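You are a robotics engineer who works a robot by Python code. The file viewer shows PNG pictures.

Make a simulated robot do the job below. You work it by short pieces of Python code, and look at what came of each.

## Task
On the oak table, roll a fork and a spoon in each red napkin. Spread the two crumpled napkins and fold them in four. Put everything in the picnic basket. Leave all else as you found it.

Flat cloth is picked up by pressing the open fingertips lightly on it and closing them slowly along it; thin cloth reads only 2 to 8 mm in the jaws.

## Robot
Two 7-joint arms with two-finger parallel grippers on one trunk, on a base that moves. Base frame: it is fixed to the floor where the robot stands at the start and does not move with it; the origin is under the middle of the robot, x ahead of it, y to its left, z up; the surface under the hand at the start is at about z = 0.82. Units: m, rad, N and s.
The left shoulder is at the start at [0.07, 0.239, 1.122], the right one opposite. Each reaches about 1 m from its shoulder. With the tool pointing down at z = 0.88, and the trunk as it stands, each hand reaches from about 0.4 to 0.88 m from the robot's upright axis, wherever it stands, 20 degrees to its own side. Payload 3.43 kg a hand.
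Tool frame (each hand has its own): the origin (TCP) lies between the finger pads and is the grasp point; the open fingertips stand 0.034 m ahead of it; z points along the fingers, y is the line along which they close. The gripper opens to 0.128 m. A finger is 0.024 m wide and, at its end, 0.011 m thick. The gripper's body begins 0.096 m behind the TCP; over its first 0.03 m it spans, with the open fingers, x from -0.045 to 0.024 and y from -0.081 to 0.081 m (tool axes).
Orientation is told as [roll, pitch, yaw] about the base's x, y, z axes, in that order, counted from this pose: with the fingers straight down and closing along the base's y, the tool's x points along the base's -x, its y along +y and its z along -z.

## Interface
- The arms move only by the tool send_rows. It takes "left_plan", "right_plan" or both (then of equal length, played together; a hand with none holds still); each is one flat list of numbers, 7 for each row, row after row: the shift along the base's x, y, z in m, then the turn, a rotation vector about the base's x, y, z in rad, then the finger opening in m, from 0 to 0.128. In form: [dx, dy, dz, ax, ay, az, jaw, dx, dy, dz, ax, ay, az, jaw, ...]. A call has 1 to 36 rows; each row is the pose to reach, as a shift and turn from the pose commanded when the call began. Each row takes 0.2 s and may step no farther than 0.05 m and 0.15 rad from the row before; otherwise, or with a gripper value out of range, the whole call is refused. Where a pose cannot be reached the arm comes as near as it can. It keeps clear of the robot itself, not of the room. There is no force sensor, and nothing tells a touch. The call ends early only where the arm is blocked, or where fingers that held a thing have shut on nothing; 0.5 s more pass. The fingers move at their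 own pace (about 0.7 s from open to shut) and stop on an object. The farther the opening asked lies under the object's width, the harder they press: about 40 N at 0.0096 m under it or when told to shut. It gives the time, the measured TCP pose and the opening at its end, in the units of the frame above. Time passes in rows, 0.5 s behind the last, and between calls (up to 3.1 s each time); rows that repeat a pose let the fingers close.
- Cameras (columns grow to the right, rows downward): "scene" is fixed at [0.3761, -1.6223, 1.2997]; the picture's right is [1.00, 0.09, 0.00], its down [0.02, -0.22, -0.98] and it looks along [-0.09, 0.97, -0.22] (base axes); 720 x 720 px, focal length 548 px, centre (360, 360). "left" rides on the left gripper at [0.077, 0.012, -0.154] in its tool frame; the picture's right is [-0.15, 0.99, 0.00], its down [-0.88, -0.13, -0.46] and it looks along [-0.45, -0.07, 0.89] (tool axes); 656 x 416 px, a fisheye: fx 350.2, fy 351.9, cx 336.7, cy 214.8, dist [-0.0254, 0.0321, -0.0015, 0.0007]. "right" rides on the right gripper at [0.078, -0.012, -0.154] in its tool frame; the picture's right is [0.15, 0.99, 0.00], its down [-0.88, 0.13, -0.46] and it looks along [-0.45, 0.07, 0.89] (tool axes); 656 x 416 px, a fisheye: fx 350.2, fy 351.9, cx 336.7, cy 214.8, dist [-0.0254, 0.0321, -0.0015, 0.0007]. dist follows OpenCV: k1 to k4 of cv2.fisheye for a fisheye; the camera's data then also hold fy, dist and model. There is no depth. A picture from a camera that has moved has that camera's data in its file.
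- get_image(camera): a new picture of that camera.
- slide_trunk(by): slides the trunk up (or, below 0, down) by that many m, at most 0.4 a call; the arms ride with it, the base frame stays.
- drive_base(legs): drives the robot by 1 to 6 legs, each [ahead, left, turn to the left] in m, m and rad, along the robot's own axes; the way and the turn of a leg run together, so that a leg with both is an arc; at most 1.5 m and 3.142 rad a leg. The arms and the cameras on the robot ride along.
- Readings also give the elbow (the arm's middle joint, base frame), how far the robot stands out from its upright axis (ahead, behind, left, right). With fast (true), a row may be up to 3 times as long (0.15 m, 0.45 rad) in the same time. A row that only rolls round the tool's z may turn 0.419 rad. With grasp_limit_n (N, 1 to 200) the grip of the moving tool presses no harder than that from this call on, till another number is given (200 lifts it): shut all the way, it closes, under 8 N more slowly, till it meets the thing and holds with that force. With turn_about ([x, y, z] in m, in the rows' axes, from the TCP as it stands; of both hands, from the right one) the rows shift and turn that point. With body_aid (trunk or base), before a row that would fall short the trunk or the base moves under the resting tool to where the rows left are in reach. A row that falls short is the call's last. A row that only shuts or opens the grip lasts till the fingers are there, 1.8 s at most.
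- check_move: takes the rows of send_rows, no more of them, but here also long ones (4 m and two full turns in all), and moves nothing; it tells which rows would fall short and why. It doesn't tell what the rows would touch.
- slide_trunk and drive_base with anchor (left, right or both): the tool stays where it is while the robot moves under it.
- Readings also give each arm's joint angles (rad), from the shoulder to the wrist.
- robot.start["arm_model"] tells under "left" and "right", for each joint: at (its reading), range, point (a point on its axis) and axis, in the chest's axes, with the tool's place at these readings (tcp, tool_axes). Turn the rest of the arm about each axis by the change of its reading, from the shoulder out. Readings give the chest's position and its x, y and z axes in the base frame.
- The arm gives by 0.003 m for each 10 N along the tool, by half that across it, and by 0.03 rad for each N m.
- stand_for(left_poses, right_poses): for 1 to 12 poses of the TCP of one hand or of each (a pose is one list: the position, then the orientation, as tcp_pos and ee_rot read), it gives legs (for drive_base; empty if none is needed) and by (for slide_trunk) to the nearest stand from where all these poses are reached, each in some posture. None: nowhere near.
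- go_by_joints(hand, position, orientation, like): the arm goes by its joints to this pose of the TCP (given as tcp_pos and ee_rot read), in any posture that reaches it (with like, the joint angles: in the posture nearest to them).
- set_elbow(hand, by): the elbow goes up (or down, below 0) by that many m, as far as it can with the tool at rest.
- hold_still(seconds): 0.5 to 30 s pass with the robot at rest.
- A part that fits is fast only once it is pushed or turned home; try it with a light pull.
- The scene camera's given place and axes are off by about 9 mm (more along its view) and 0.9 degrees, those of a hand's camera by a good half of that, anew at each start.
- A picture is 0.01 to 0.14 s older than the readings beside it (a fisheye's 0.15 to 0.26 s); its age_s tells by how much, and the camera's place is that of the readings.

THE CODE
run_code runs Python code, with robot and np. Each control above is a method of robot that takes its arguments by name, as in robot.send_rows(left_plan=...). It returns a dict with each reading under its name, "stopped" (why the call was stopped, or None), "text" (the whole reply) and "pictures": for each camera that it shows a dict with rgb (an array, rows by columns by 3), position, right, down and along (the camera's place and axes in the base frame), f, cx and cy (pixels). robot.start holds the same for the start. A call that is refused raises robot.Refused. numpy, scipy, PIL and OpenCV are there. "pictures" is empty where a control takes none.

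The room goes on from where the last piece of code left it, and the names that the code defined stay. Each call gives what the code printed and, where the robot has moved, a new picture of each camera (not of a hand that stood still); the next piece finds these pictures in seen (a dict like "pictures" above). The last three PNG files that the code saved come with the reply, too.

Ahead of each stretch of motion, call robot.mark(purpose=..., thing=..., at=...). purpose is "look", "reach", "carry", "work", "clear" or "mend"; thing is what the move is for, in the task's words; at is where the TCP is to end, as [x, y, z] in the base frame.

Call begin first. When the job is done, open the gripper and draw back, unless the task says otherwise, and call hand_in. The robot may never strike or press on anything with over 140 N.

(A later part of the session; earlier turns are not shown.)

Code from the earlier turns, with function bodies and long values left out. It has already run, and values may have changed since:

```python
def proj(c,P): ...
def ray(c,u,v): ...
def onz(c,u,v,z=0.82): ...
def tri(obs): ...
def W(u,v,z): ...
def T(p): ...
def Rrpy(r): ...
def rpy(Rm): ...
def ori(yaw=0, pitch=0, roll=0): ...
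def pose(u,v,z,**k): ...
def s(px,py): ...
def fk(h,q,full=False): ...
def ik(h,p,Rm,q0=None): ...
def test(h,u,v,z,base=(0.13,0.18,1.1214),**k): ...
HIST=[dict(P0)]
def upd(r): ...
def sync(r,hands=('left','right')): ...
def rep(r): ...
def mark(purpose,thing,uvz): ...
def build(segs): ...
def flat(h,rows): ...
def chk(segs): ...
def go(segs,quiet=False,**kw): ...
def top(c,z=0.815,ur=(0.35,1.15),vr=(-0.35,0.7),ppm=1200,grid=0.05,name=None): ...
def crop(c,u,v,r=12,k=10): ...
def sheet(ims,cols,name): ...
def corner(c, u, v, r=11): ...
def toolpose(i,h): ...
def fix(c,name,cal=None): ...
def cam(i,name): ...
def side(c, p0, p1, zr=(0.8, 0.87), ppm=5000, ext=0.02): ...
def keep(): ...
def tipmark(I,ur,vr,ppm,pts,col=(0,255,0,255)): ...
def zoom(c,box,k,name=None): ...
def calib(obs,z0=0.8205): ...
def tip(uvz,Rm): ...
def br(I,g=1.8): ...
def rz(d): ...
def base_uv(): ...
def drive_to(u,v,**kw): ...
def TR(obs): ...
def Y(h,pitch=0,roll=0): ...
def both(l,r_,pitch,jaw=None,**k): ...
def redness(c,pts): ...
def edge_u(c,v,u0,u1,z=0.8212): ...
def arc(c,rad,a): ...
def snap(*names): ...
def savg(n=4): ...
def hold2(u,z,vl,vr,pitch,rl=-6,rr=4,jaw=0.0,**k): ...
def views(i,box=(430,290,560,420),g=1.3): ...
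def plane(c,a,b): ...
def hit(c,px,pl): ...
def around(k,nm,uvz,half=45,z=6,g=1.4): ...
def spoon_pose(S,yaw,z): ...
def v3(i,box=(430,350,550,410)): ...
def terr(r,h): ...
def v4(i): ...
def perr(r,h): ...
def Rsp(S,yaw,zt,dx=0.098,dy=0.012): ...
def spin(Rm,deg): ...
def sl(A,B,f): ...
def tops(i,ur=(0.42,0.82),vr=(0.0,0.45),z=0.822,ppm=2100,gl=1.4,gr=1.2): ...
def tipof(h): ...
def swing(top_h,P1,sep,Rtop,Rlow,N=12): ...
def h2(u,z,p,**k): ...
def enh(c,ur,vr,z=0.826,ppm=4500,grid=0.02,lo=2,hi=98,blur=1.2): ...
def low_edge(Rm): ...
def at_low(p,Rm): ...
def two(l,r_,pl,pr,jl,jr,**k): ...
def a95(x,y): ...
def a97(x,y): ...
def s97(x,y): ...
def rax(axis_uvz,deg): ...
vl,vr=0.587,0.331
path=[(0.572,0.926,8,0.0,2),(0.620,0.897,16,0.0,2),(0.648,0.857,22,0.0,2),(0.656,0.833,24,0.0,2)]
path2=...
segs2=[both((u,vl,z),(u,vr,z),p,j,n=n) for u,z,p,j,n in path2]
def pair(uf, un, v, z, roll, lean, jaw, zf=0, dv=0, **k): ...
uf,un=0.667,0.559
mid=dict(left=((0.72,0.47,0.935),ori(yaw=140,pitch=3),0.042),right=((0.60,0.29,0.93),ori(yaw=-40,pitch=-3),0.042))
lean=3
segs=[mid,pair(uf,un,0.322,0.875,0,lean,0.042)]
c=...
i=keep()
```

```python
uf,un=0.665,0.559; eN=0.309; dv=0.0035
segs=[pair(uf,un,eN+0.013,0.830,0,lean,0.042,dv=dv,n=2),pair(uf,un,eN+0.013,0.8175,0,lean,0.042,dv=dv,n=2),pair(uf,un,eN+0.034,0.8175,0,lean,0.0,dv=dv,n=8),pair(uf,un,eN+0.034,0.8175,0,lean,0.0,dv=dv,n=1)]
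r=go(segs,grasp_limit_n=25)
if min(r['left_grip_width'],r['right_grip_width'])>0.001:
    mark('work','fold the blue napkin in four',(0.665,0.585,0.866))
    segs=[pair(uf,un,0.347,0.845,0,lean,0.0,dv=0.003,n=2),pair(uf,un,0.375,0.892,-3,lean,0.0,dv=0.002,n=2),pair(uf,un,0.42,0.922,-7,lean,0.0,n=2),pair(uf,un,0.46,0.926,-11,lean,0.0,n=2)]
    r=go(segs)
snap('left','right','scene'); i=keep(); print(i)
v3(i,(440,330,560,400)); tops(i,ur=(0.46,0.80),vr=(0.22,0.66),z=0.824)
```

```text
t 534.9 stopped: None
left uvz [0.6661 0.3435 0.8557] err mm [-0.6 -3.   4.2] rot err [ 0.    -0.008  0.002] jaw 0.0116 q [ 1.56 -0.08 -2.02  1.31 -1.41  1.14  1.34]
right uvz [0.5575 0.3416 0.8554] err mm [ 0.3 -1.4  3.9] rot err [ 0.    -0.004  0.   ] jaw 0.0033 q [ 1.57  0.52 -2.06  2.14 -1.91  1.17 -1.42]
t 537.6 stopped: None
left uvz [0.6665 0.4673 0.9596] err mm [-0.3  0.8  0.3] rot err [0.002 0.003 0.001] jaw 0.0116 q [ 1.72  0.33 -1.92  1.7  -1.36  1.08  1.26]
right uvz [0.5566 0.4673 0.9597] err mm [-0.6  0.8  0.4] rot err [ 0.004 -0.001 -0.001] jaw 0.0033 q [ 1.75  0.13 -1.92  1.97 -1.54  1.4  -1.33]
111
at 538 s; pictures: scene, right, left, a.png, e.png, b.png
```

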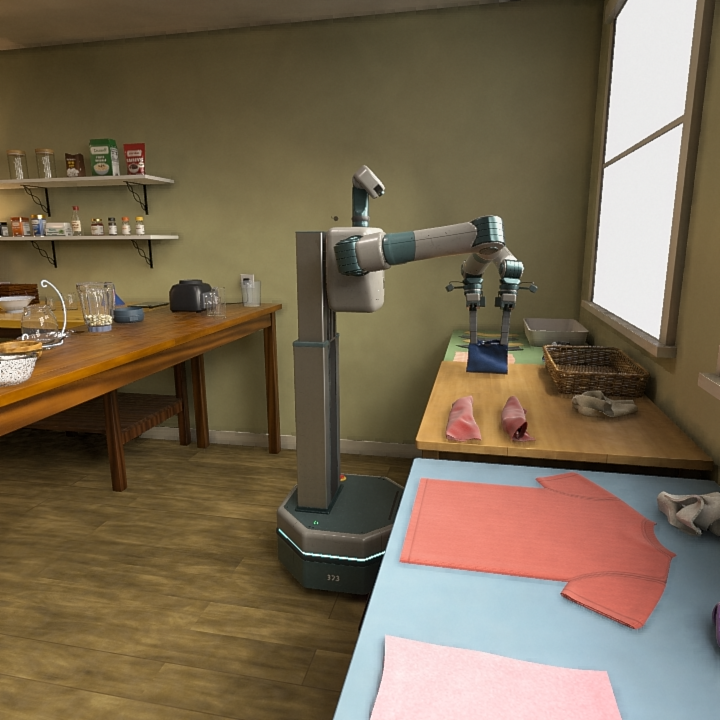

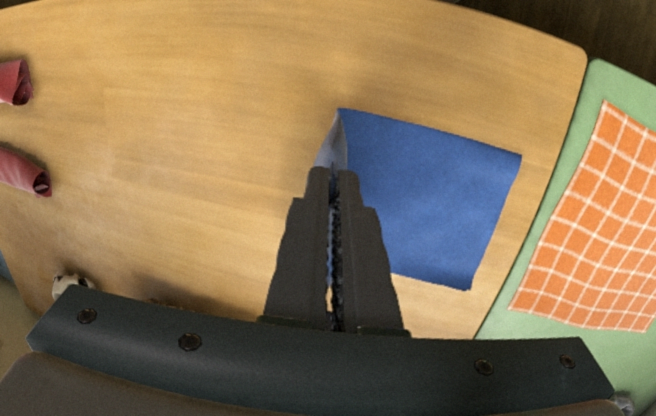

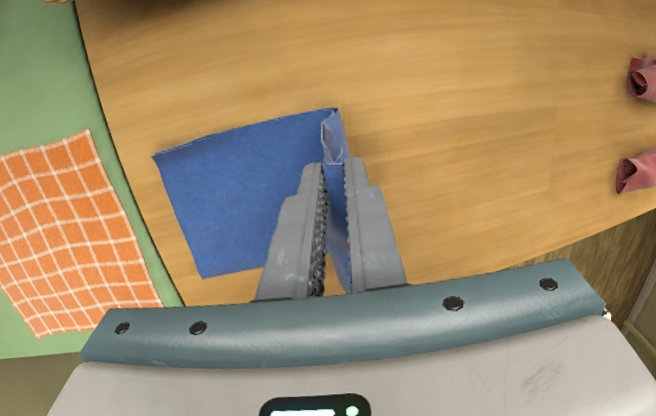

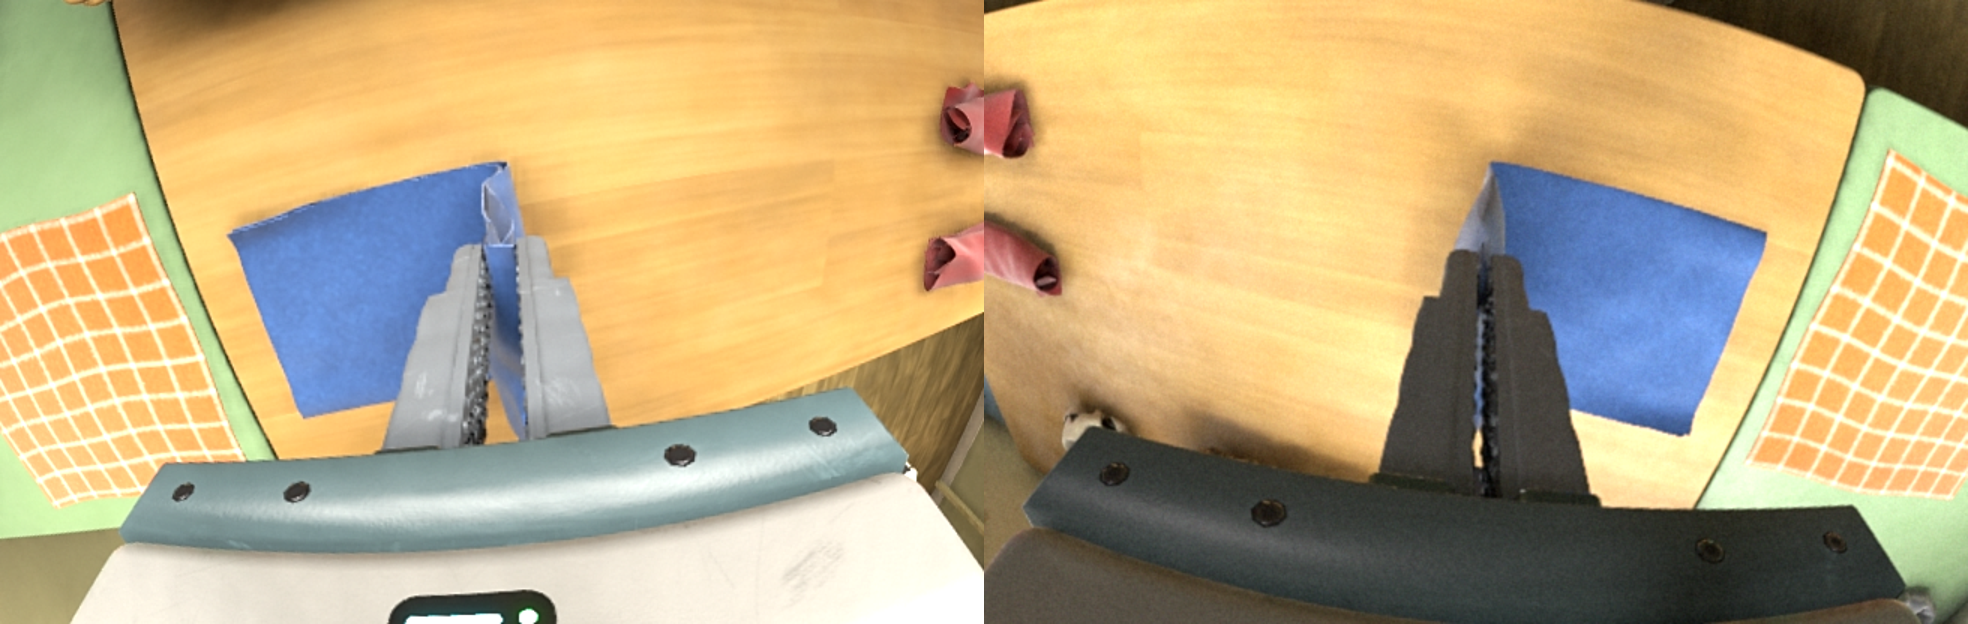

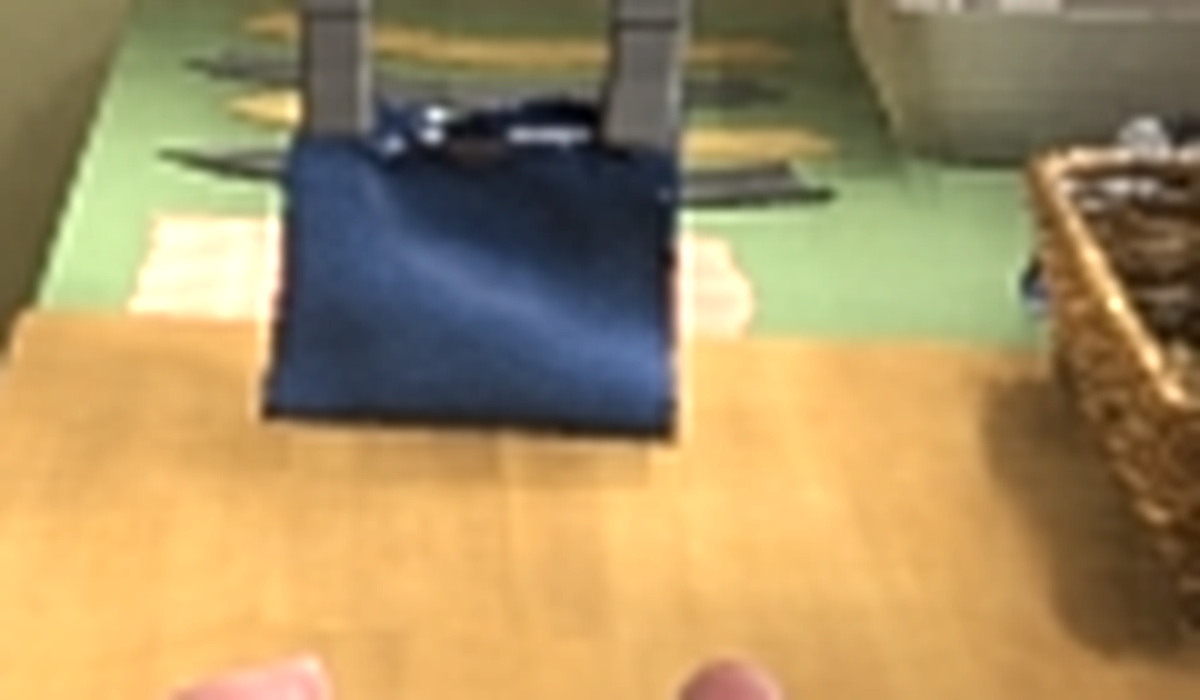

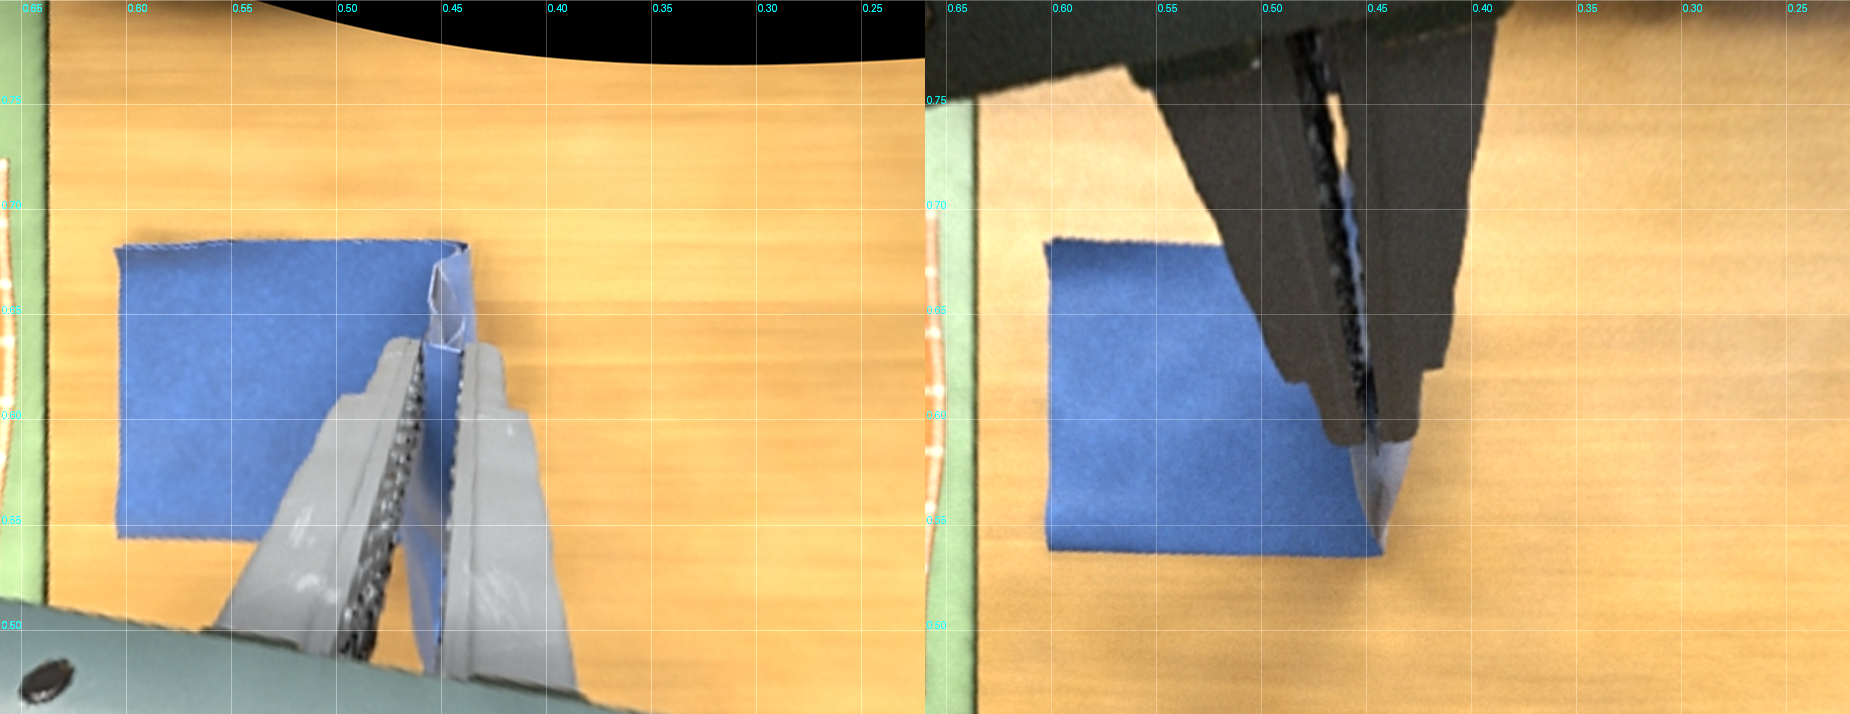

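```python
path=[(0.512,0.914,-16,0.0,2),(0.551,0.876,-21,0.0,2),(0.570,0.846,-24,0.0,2),(0.575,0.836,-24,0.0,1)]
segs=[pair(uf,un,v,z,ro,lean,j,zf=0.001,n=n) for v,z,ro,j,n in path]
path2=[(0.583,0.839,-22,0.020,2),(0.596,0.840,-14,0.038,2),(0.620,0.847,-6,0.038,2),(0.642,0.864,0,0.038,2),(0.625,0.90,0,0.04,2)]
segs2=[pair(uf,un,v,z,ro,lean,j,n=n) for v,z,ro,j,n in path2]
c=chk(segs+segs2)
if 'every row' in c['text']:
    r=go(segs,quiet=True); mark('clear','blue napkin',(0.665,0.625,0.934)); r=go(segs2)
    snap('left','right','scene'); i=keep(); print(i)
    v3(i,(440,330,560,400)); tops(i,ur=(0.46,0.80),vr=(0.36,0.70),z=0.827,ppm=2500)
```

```text
17 rows: every row is in reach
t 543.3 stopped: None
left uvz [0.6668 0.6248 0.9336] err mm [ 0.  -0.2 -0.4] rot err [ 0.    -0.     0.002] jaw 0.0409 q [ 1.76  0.54 -2.05  1.79 -1.44  1.19  1.16]
right uvz [0.5576 0.6251 0.9341] err mm [0.4 0.1 0.1] rot err [ 0.002  0.001 -0.003] jaw 0.0409 q [ 1.64 -0.1  -1.83  1.68 -1.59  1.31 -1.34]
112
at 543 s; pictures: scene, right, left, a.png, e.png, b.png
```

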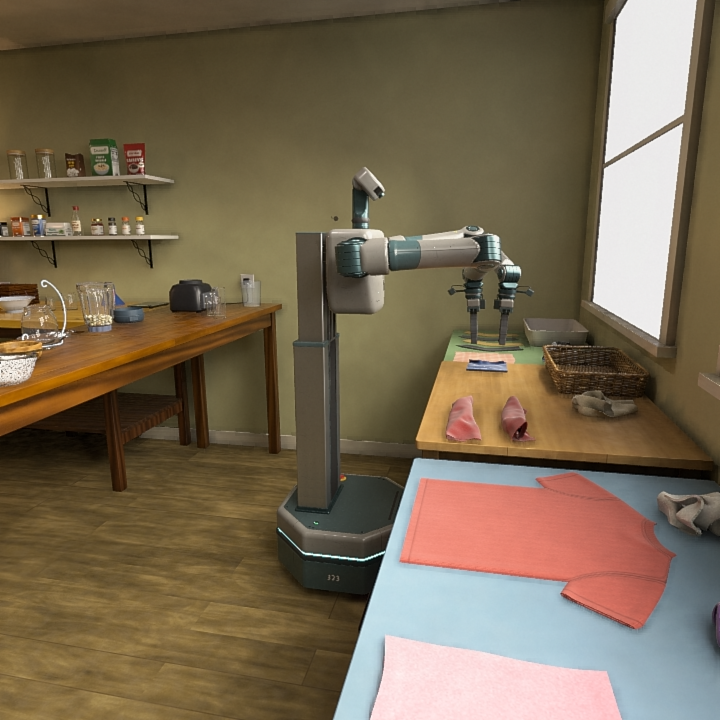

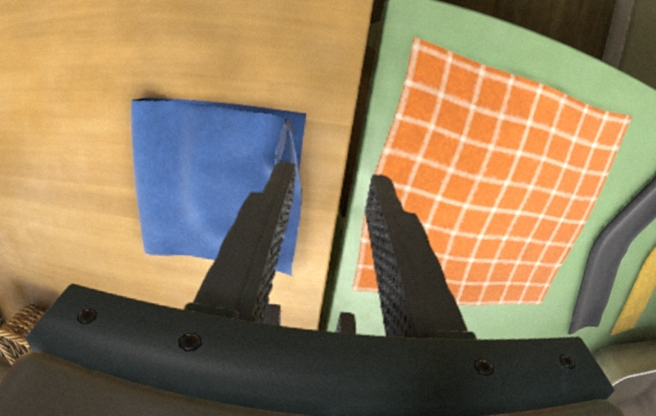

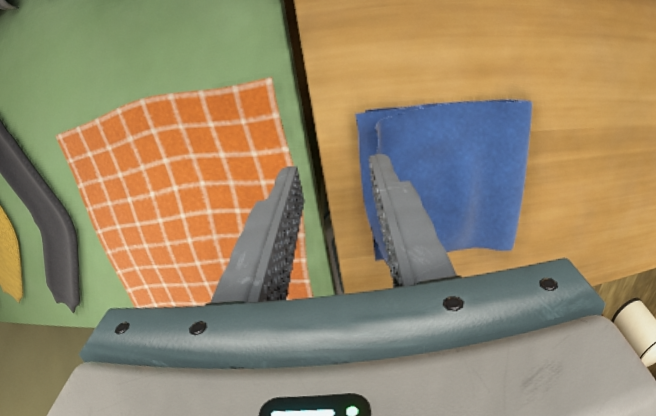

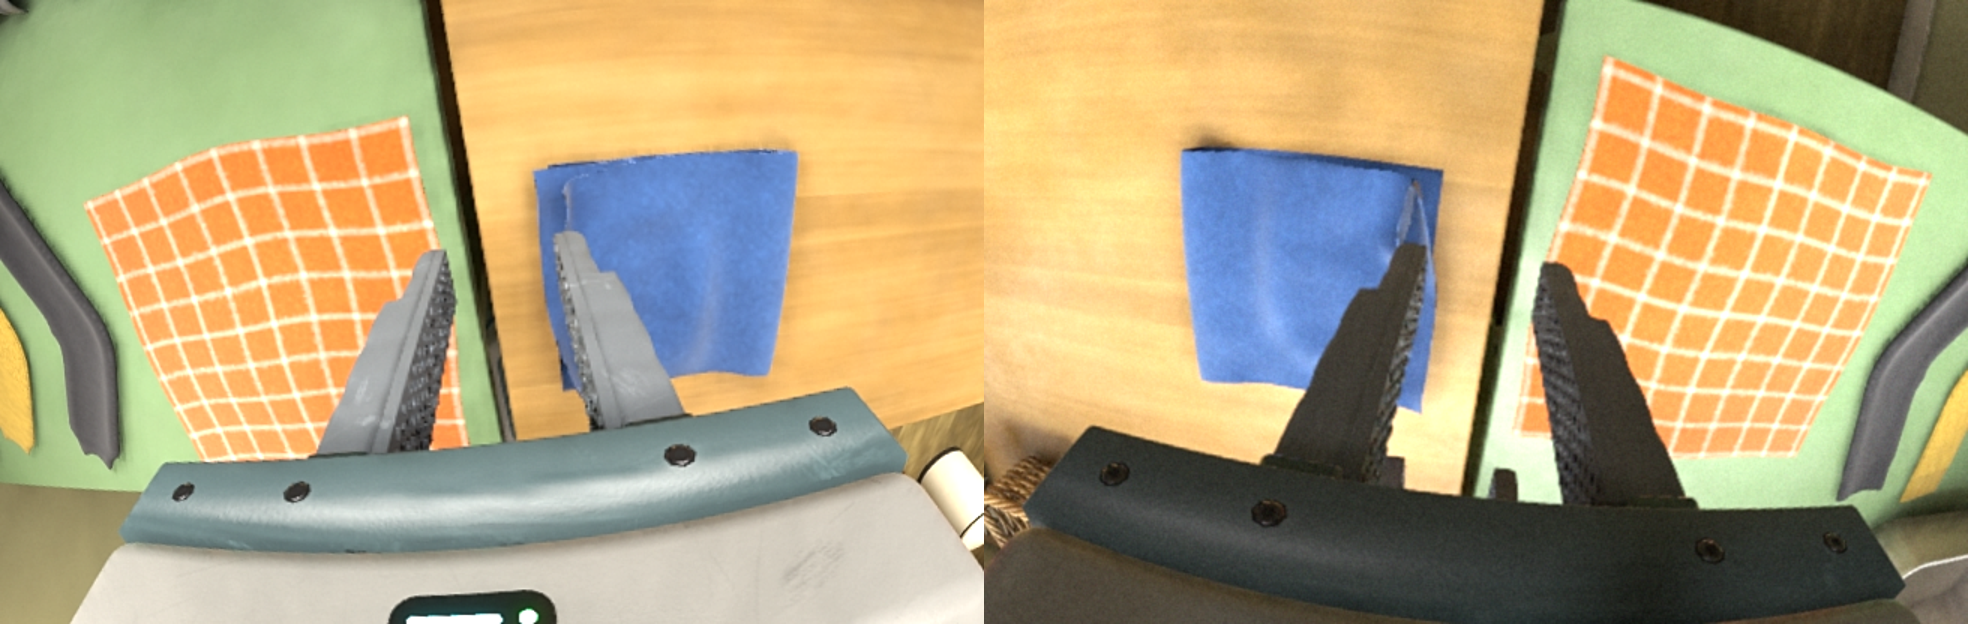

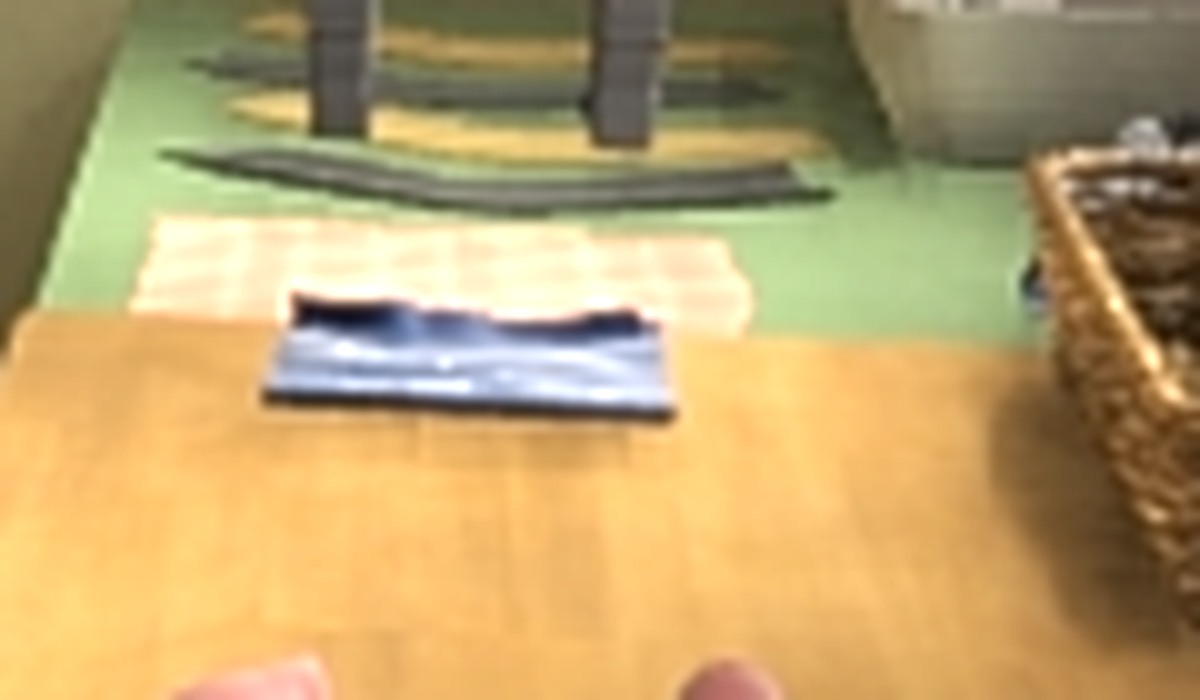

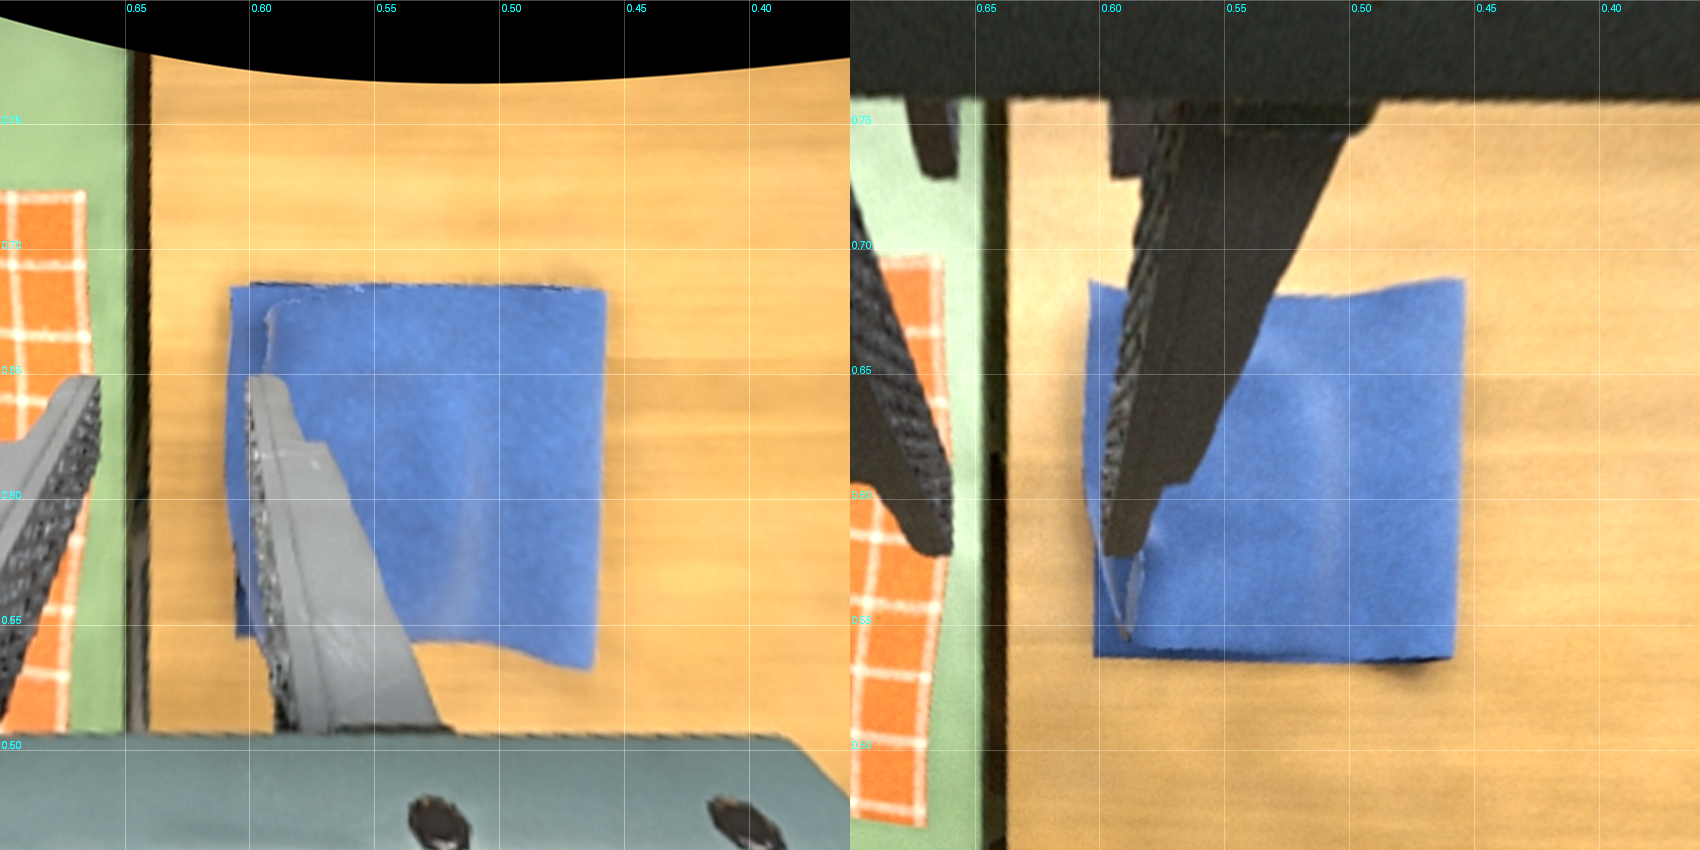

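```python
sheet([br(zoom(cam(6,'right'),(350,40,550,290),3.6),1.7),br(zoom(cam(95,'left'),(80,110,260,290),5),2.0)],2,'/tmp/a.png')
sheet([br(zoom(cam(89,'right'),(445,175,640,345),4.8),1.7),br(zoom(cam(97,'left'),(10,80,190,260),5),2.0)],2,'/tmp/b.png')
br(zoom(cam(112,'scene'),(565,380,645,425),15),1.8).save('/tmp/e.png')
```

```text
at 543 s; pictures: a.png, b.png, e.png
```

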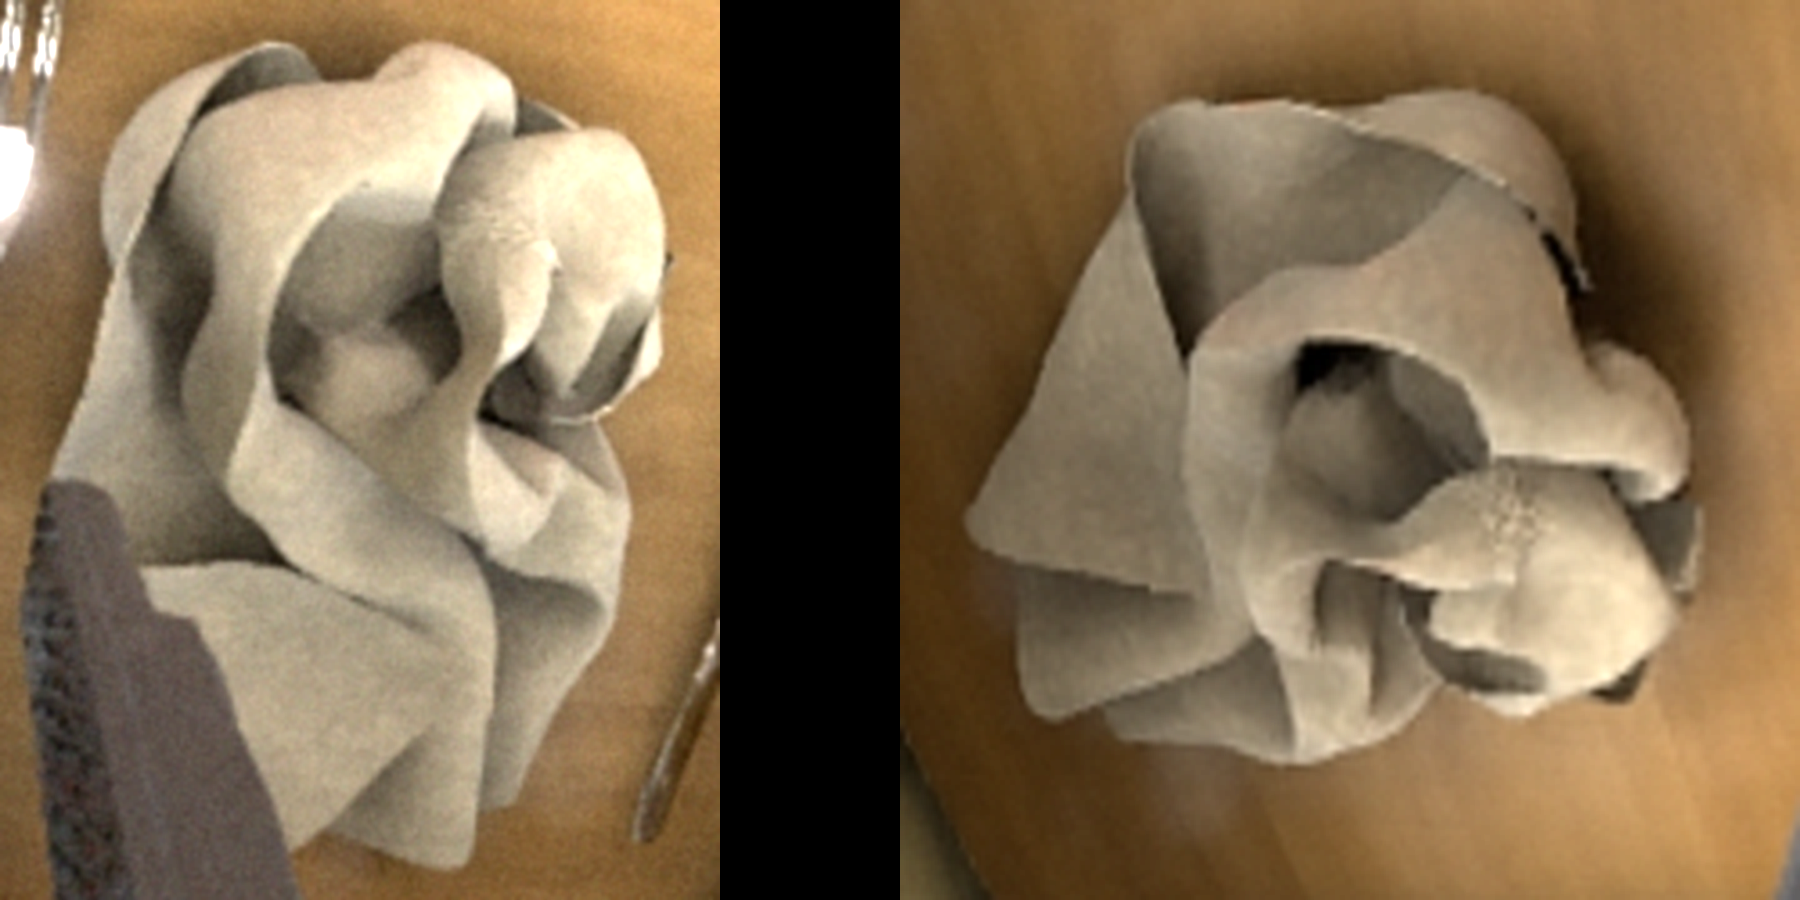

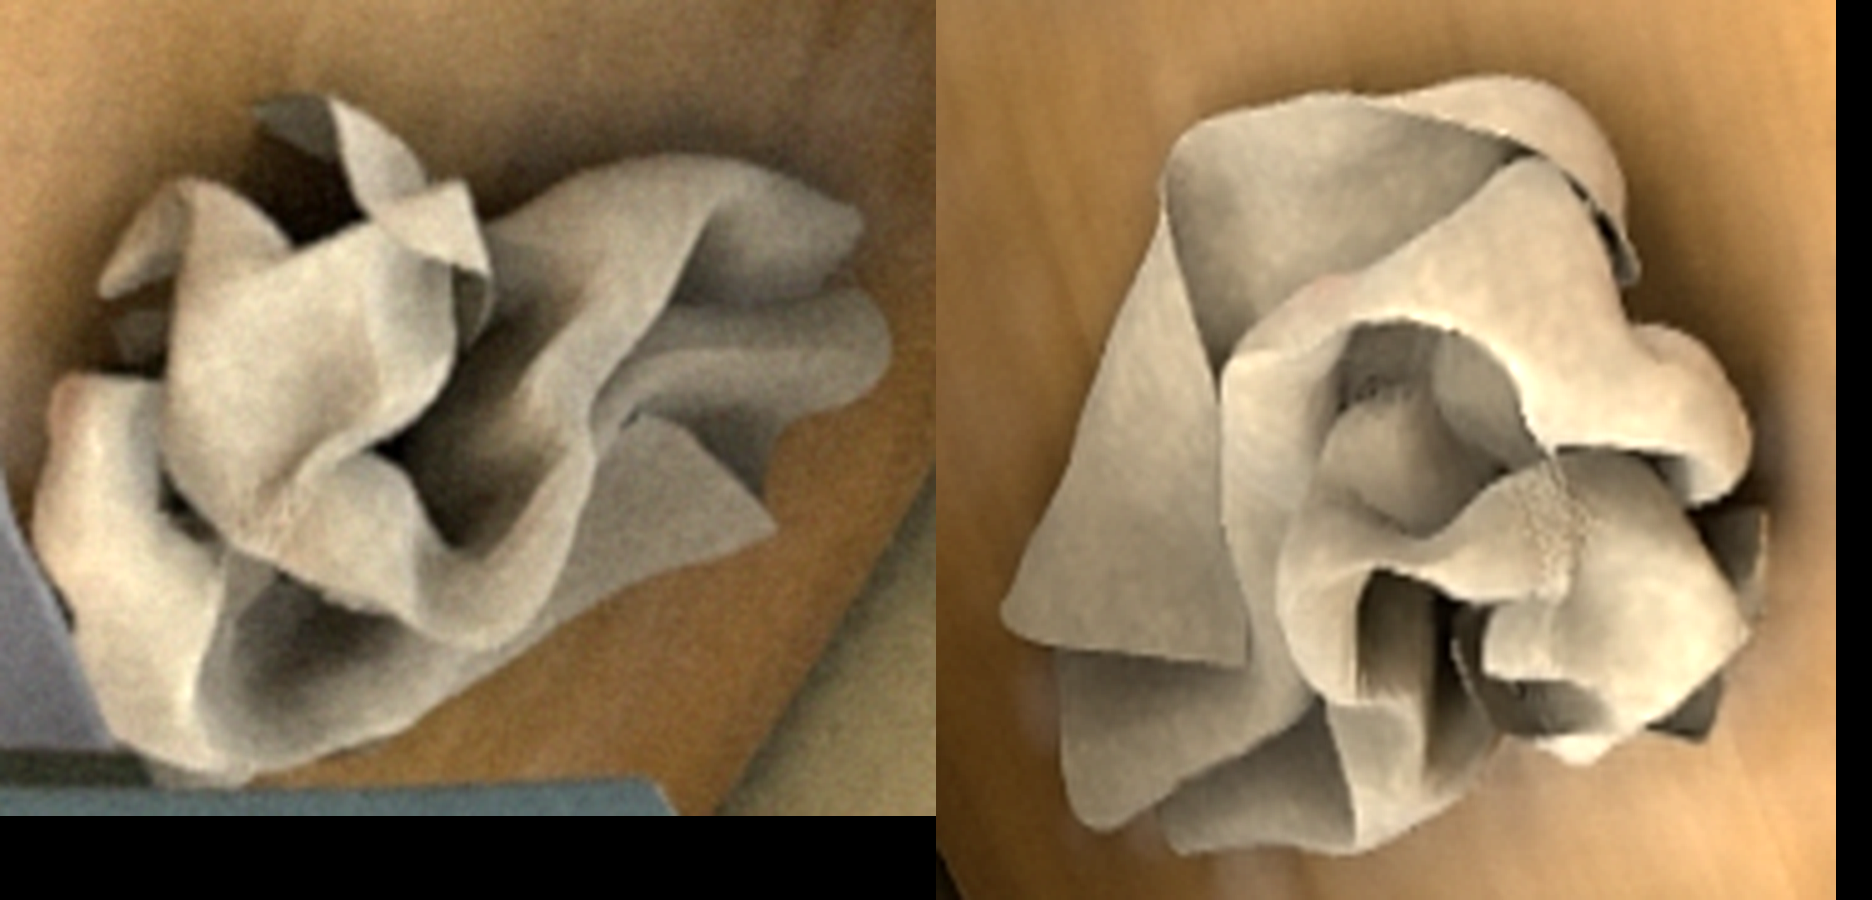

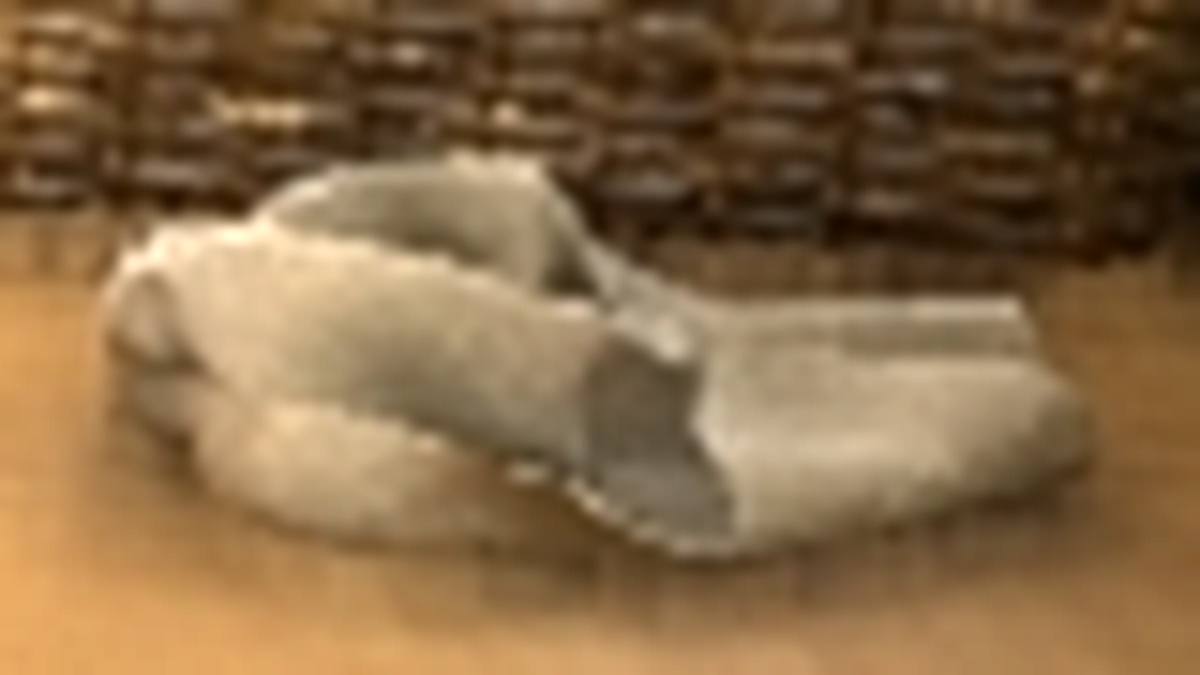

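```python
g95=lambda x,y:(cam(95,'left'),80+(x-900)/5,110+y/5)
g97=lambda x,y:(cam(97,'left'),10+(x-936)/5,80+y/5)
g89=lambda x,y:(cam(89,'right'),445+x/4.8,175+y/4.8)
g6=lambda x,y:(cam(6,'right'),350+x/3.6,40+y/3.6)
gS=lambda x,y:(cam(112,'scene'),565+x/15,380+y/15)
for n,o in dict(G1=[g97(1245,666),g89(636,414)],tip=[g95(967,525),g97(1002,612),g89(775,527)],tip2=[g97(1002,612),g89(775,527),gS(1095,440)],
                loop=[g95(1135,150),g97(1168,170)],c2=[g95(1620,703),g97(1705,741),g89(255,110)],c3=[g95(1703,510),g97(1767,510)],c4=[g95(1590,288),g97(1637,280)],
                t2=[g95(1050,718),g97(1100,828),g6(462,868)],t3=[g95(1122,740),g97(1180,853),g6(512,803)],p=[g95(1520,715),g97(1585,763),g89(332,97)]).items():
    print(n,TR(o))
for k in (89,92,94,95,97,6): print(k,{n:np.round(T(HIST[k][n]['position']),3) for n in ('left','right')})
sheet([br(zoom(cam(94,'right'),(465,150,630,300),5.5),1.7),br(zoom(cam(90,'right'),(490,150,615,270),7),1.7)],2,'/tmp/a.png')
```

```text
G1 (array([0.9538, 0.0662, 0.8459]), [[0.8, -0.8], [1.1, 0.2]])
tip (array([1.0104, 0.0434, 0.8446]), [[-0.0, -0.9], [0.3, 1.0], [0.1, 0.2]])
tip2 (array([1.0169, 0.0416, 0.8373]), [[-0.5, -2.2], [-0.8, -2.6], [0.3, -0.9]])
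loop (array([ 0.9313, -0.0209,  0.8478]), [[0.1, -0.0], [-0.2, 0.0]])
c2 (array([0.8671, 0.1043, 0.8392]), [[5.0, -2.7], [3.0, -1.8], [11.9, 2.7]])
c3 (array([0.8405, 0.0642, 0.849 ]), [[0.0, -0.0], [-0.0, 0.0]])
c4 (array([0.8531, 0.0233, 0.8415]), [[-0.4, 0.1], [0.4, -0.1]])
t2 (array([1.0216, 0.0952, 0.8351]), [[-0.7, -1.6], [0.1, 1.3], [0.9, -0.5]])
t3 (array([1.0054, 0.1054, 0.8319]), [[-0.2, -1.2], [0.1, 0.3], [1.0, 0.3]])
p (array([0.8905, 0.1056, 0.8336]), [[5.8, -4.6], [7.2, -2.6], [18.5, 5.4]])
89 {'left': array([0.726, 0.253, 1.045]), 'right': array([0.732, 0.18 , 1.046])}
92 {'left': array([0.566, 0.268, 1.069]), 'right': array([0.566, 0.166, 1.069])}
94 {'left': array([0.688, 0.267, 1.109]), 'right': array([0.687, 0.171, 1.108])}
95 {'left': array([ 0.736, -0.057,  1.109]), 'right': array([ 0.736, -0.153,  1.109])}
97 {'left': array([ 0.741, -0.014,  1.108]), 'right': array([ 0.74 , -0.185,  1.108])}
6 {'left': array([0.538, 0.399, 1.011]), 'right': array([ 0.846, -0.044,  1.068])}
at 543 s; pictures: a.png
```

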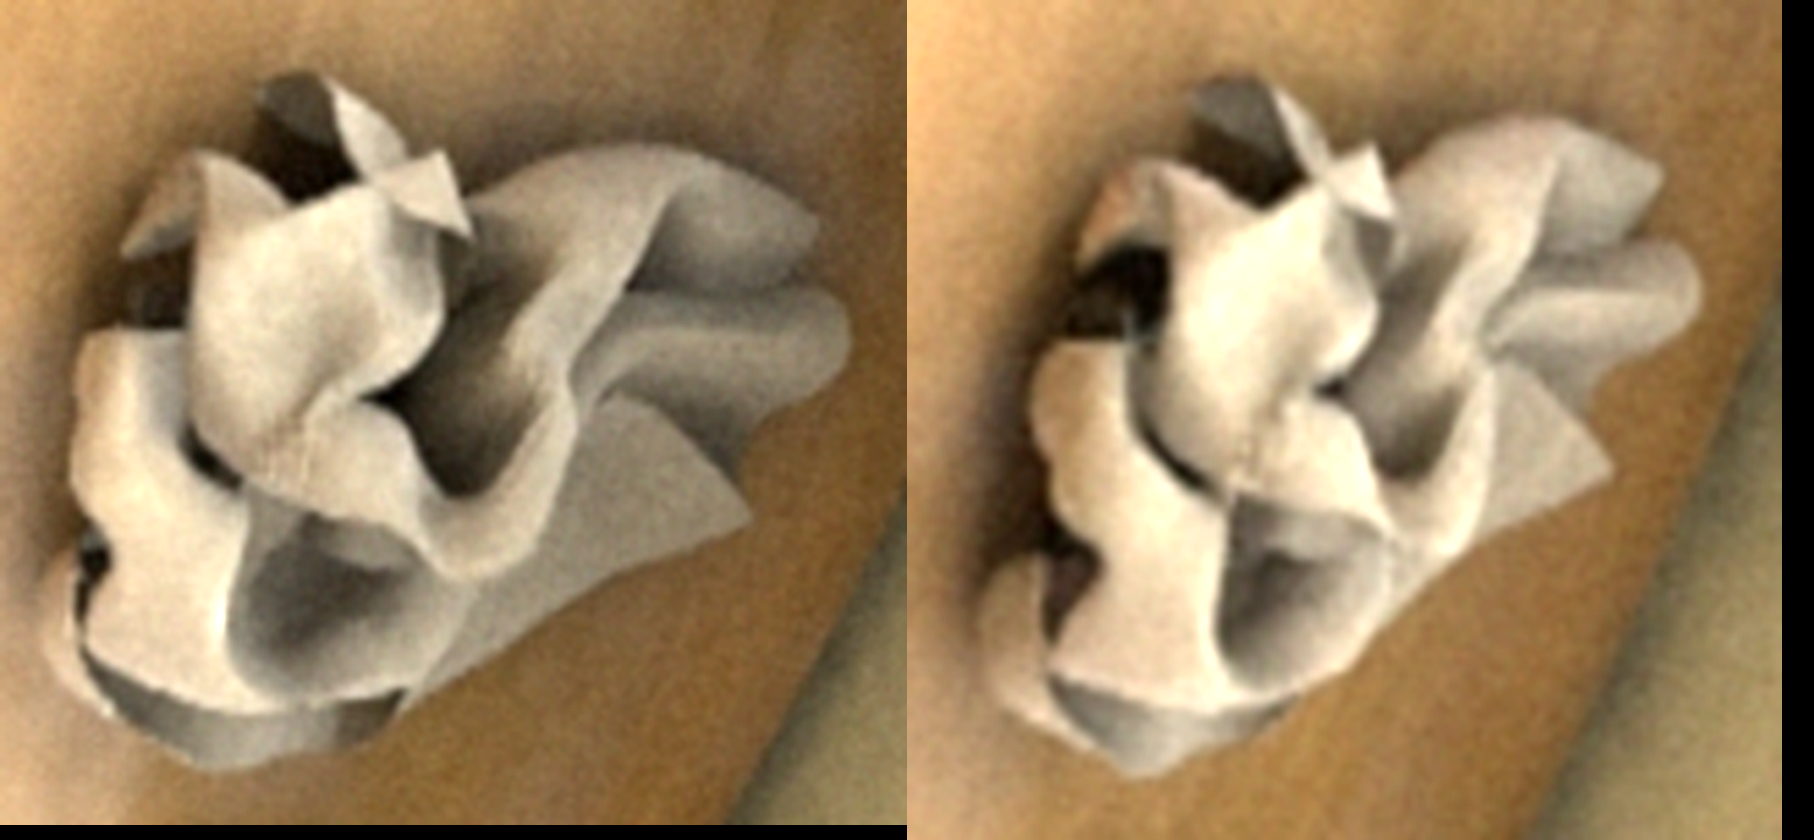

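```python
g94=lambda x,y:(cam(94,'right'),465+x/5.5,150+y/5.5)
g90=lambda x,y:(cam(90,'right'),490+(x-907)/7,150+y/7)
for n,o in dict(G2=[g89(465,183),g94(445,150),g90(1375,143)],G2b=[g89(465,183),g94(445,150),g90(1375,143),g97(1585,763),g95(1520,715)],
                G2r=[g89(492,278),g94(471,240),g90(1393,220)],G2l=[g89(365,215),g94(368,182),g90(1325,168)],
                Q=[g89(332,97),g94(322,75),g90(1268,85)],Q2=[g89(255,110),g94(257,93),g90(1195,95)],Q3=[g89(100,293),g94(125,255),g90(1080,268)],Q4=[g89(185,182),g94(200,152),g90(1160,165)]).items():
    print(n,TR(o))
sheet([br(zoom(cam(89,'right'),(470,185,570,265),9),1.7),br(zoom(cam(97,'left'),(100,170,200,250),9),2.0)],2,'/tmp/a.png')
sheet([br(zoom(cam(102,'right'),(490,255,575,325),10),1.5),br(zoom(cam(101,'left'),(230,80,330,175),8),2.0)],2,'/tmp/b.png')
```

```text
G2 (array([0.8954, 0.1011, 0.8424]), [[-0.5, -0.7], [0.3, 0.3], [0.1, 0.2]])
G2b (array([0.8922, 0.1021, 0.8458]), [[-1.2, -0.5], [-0.1, 0.0], [0.6, 0.2], [0.3, 0.8], [-0.5, -0.8]])
G2r (array([0.9065, 0.0877, 0.844 ]), [[-0.7, -1.5], [0.4, -0.1], [0.2, 0.9]])
G2l (array([0.874 , 0.0967, 0.8512]), [[0.7, -0.1], [-0.4, -1.4], [-0.1, 1.1]])
Q (array([0.8721, 0.1065, 0.8339]), [[-0.7, 0.6], [0.5, 0.5], [-0.0, -0.8]])
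Q2 (array([0.8664, 0.0991, 0.8237]), [[-0.0, 0.2], [0.1, -0.1], [-0.0, -0.0]])
Q3 (array([0.8481, 0.0676, 0.8283]), [[0.1, -0.4], [-0.2, 0.3], [0.1, 0.0]])
Q4 (array([0.8532, 0.0893, 0.8332]), [[0.0, 0.4], [-0.0, 0.2], [-0.0, -0.4]])
at 543 s; pictures: a.png, b.png
```

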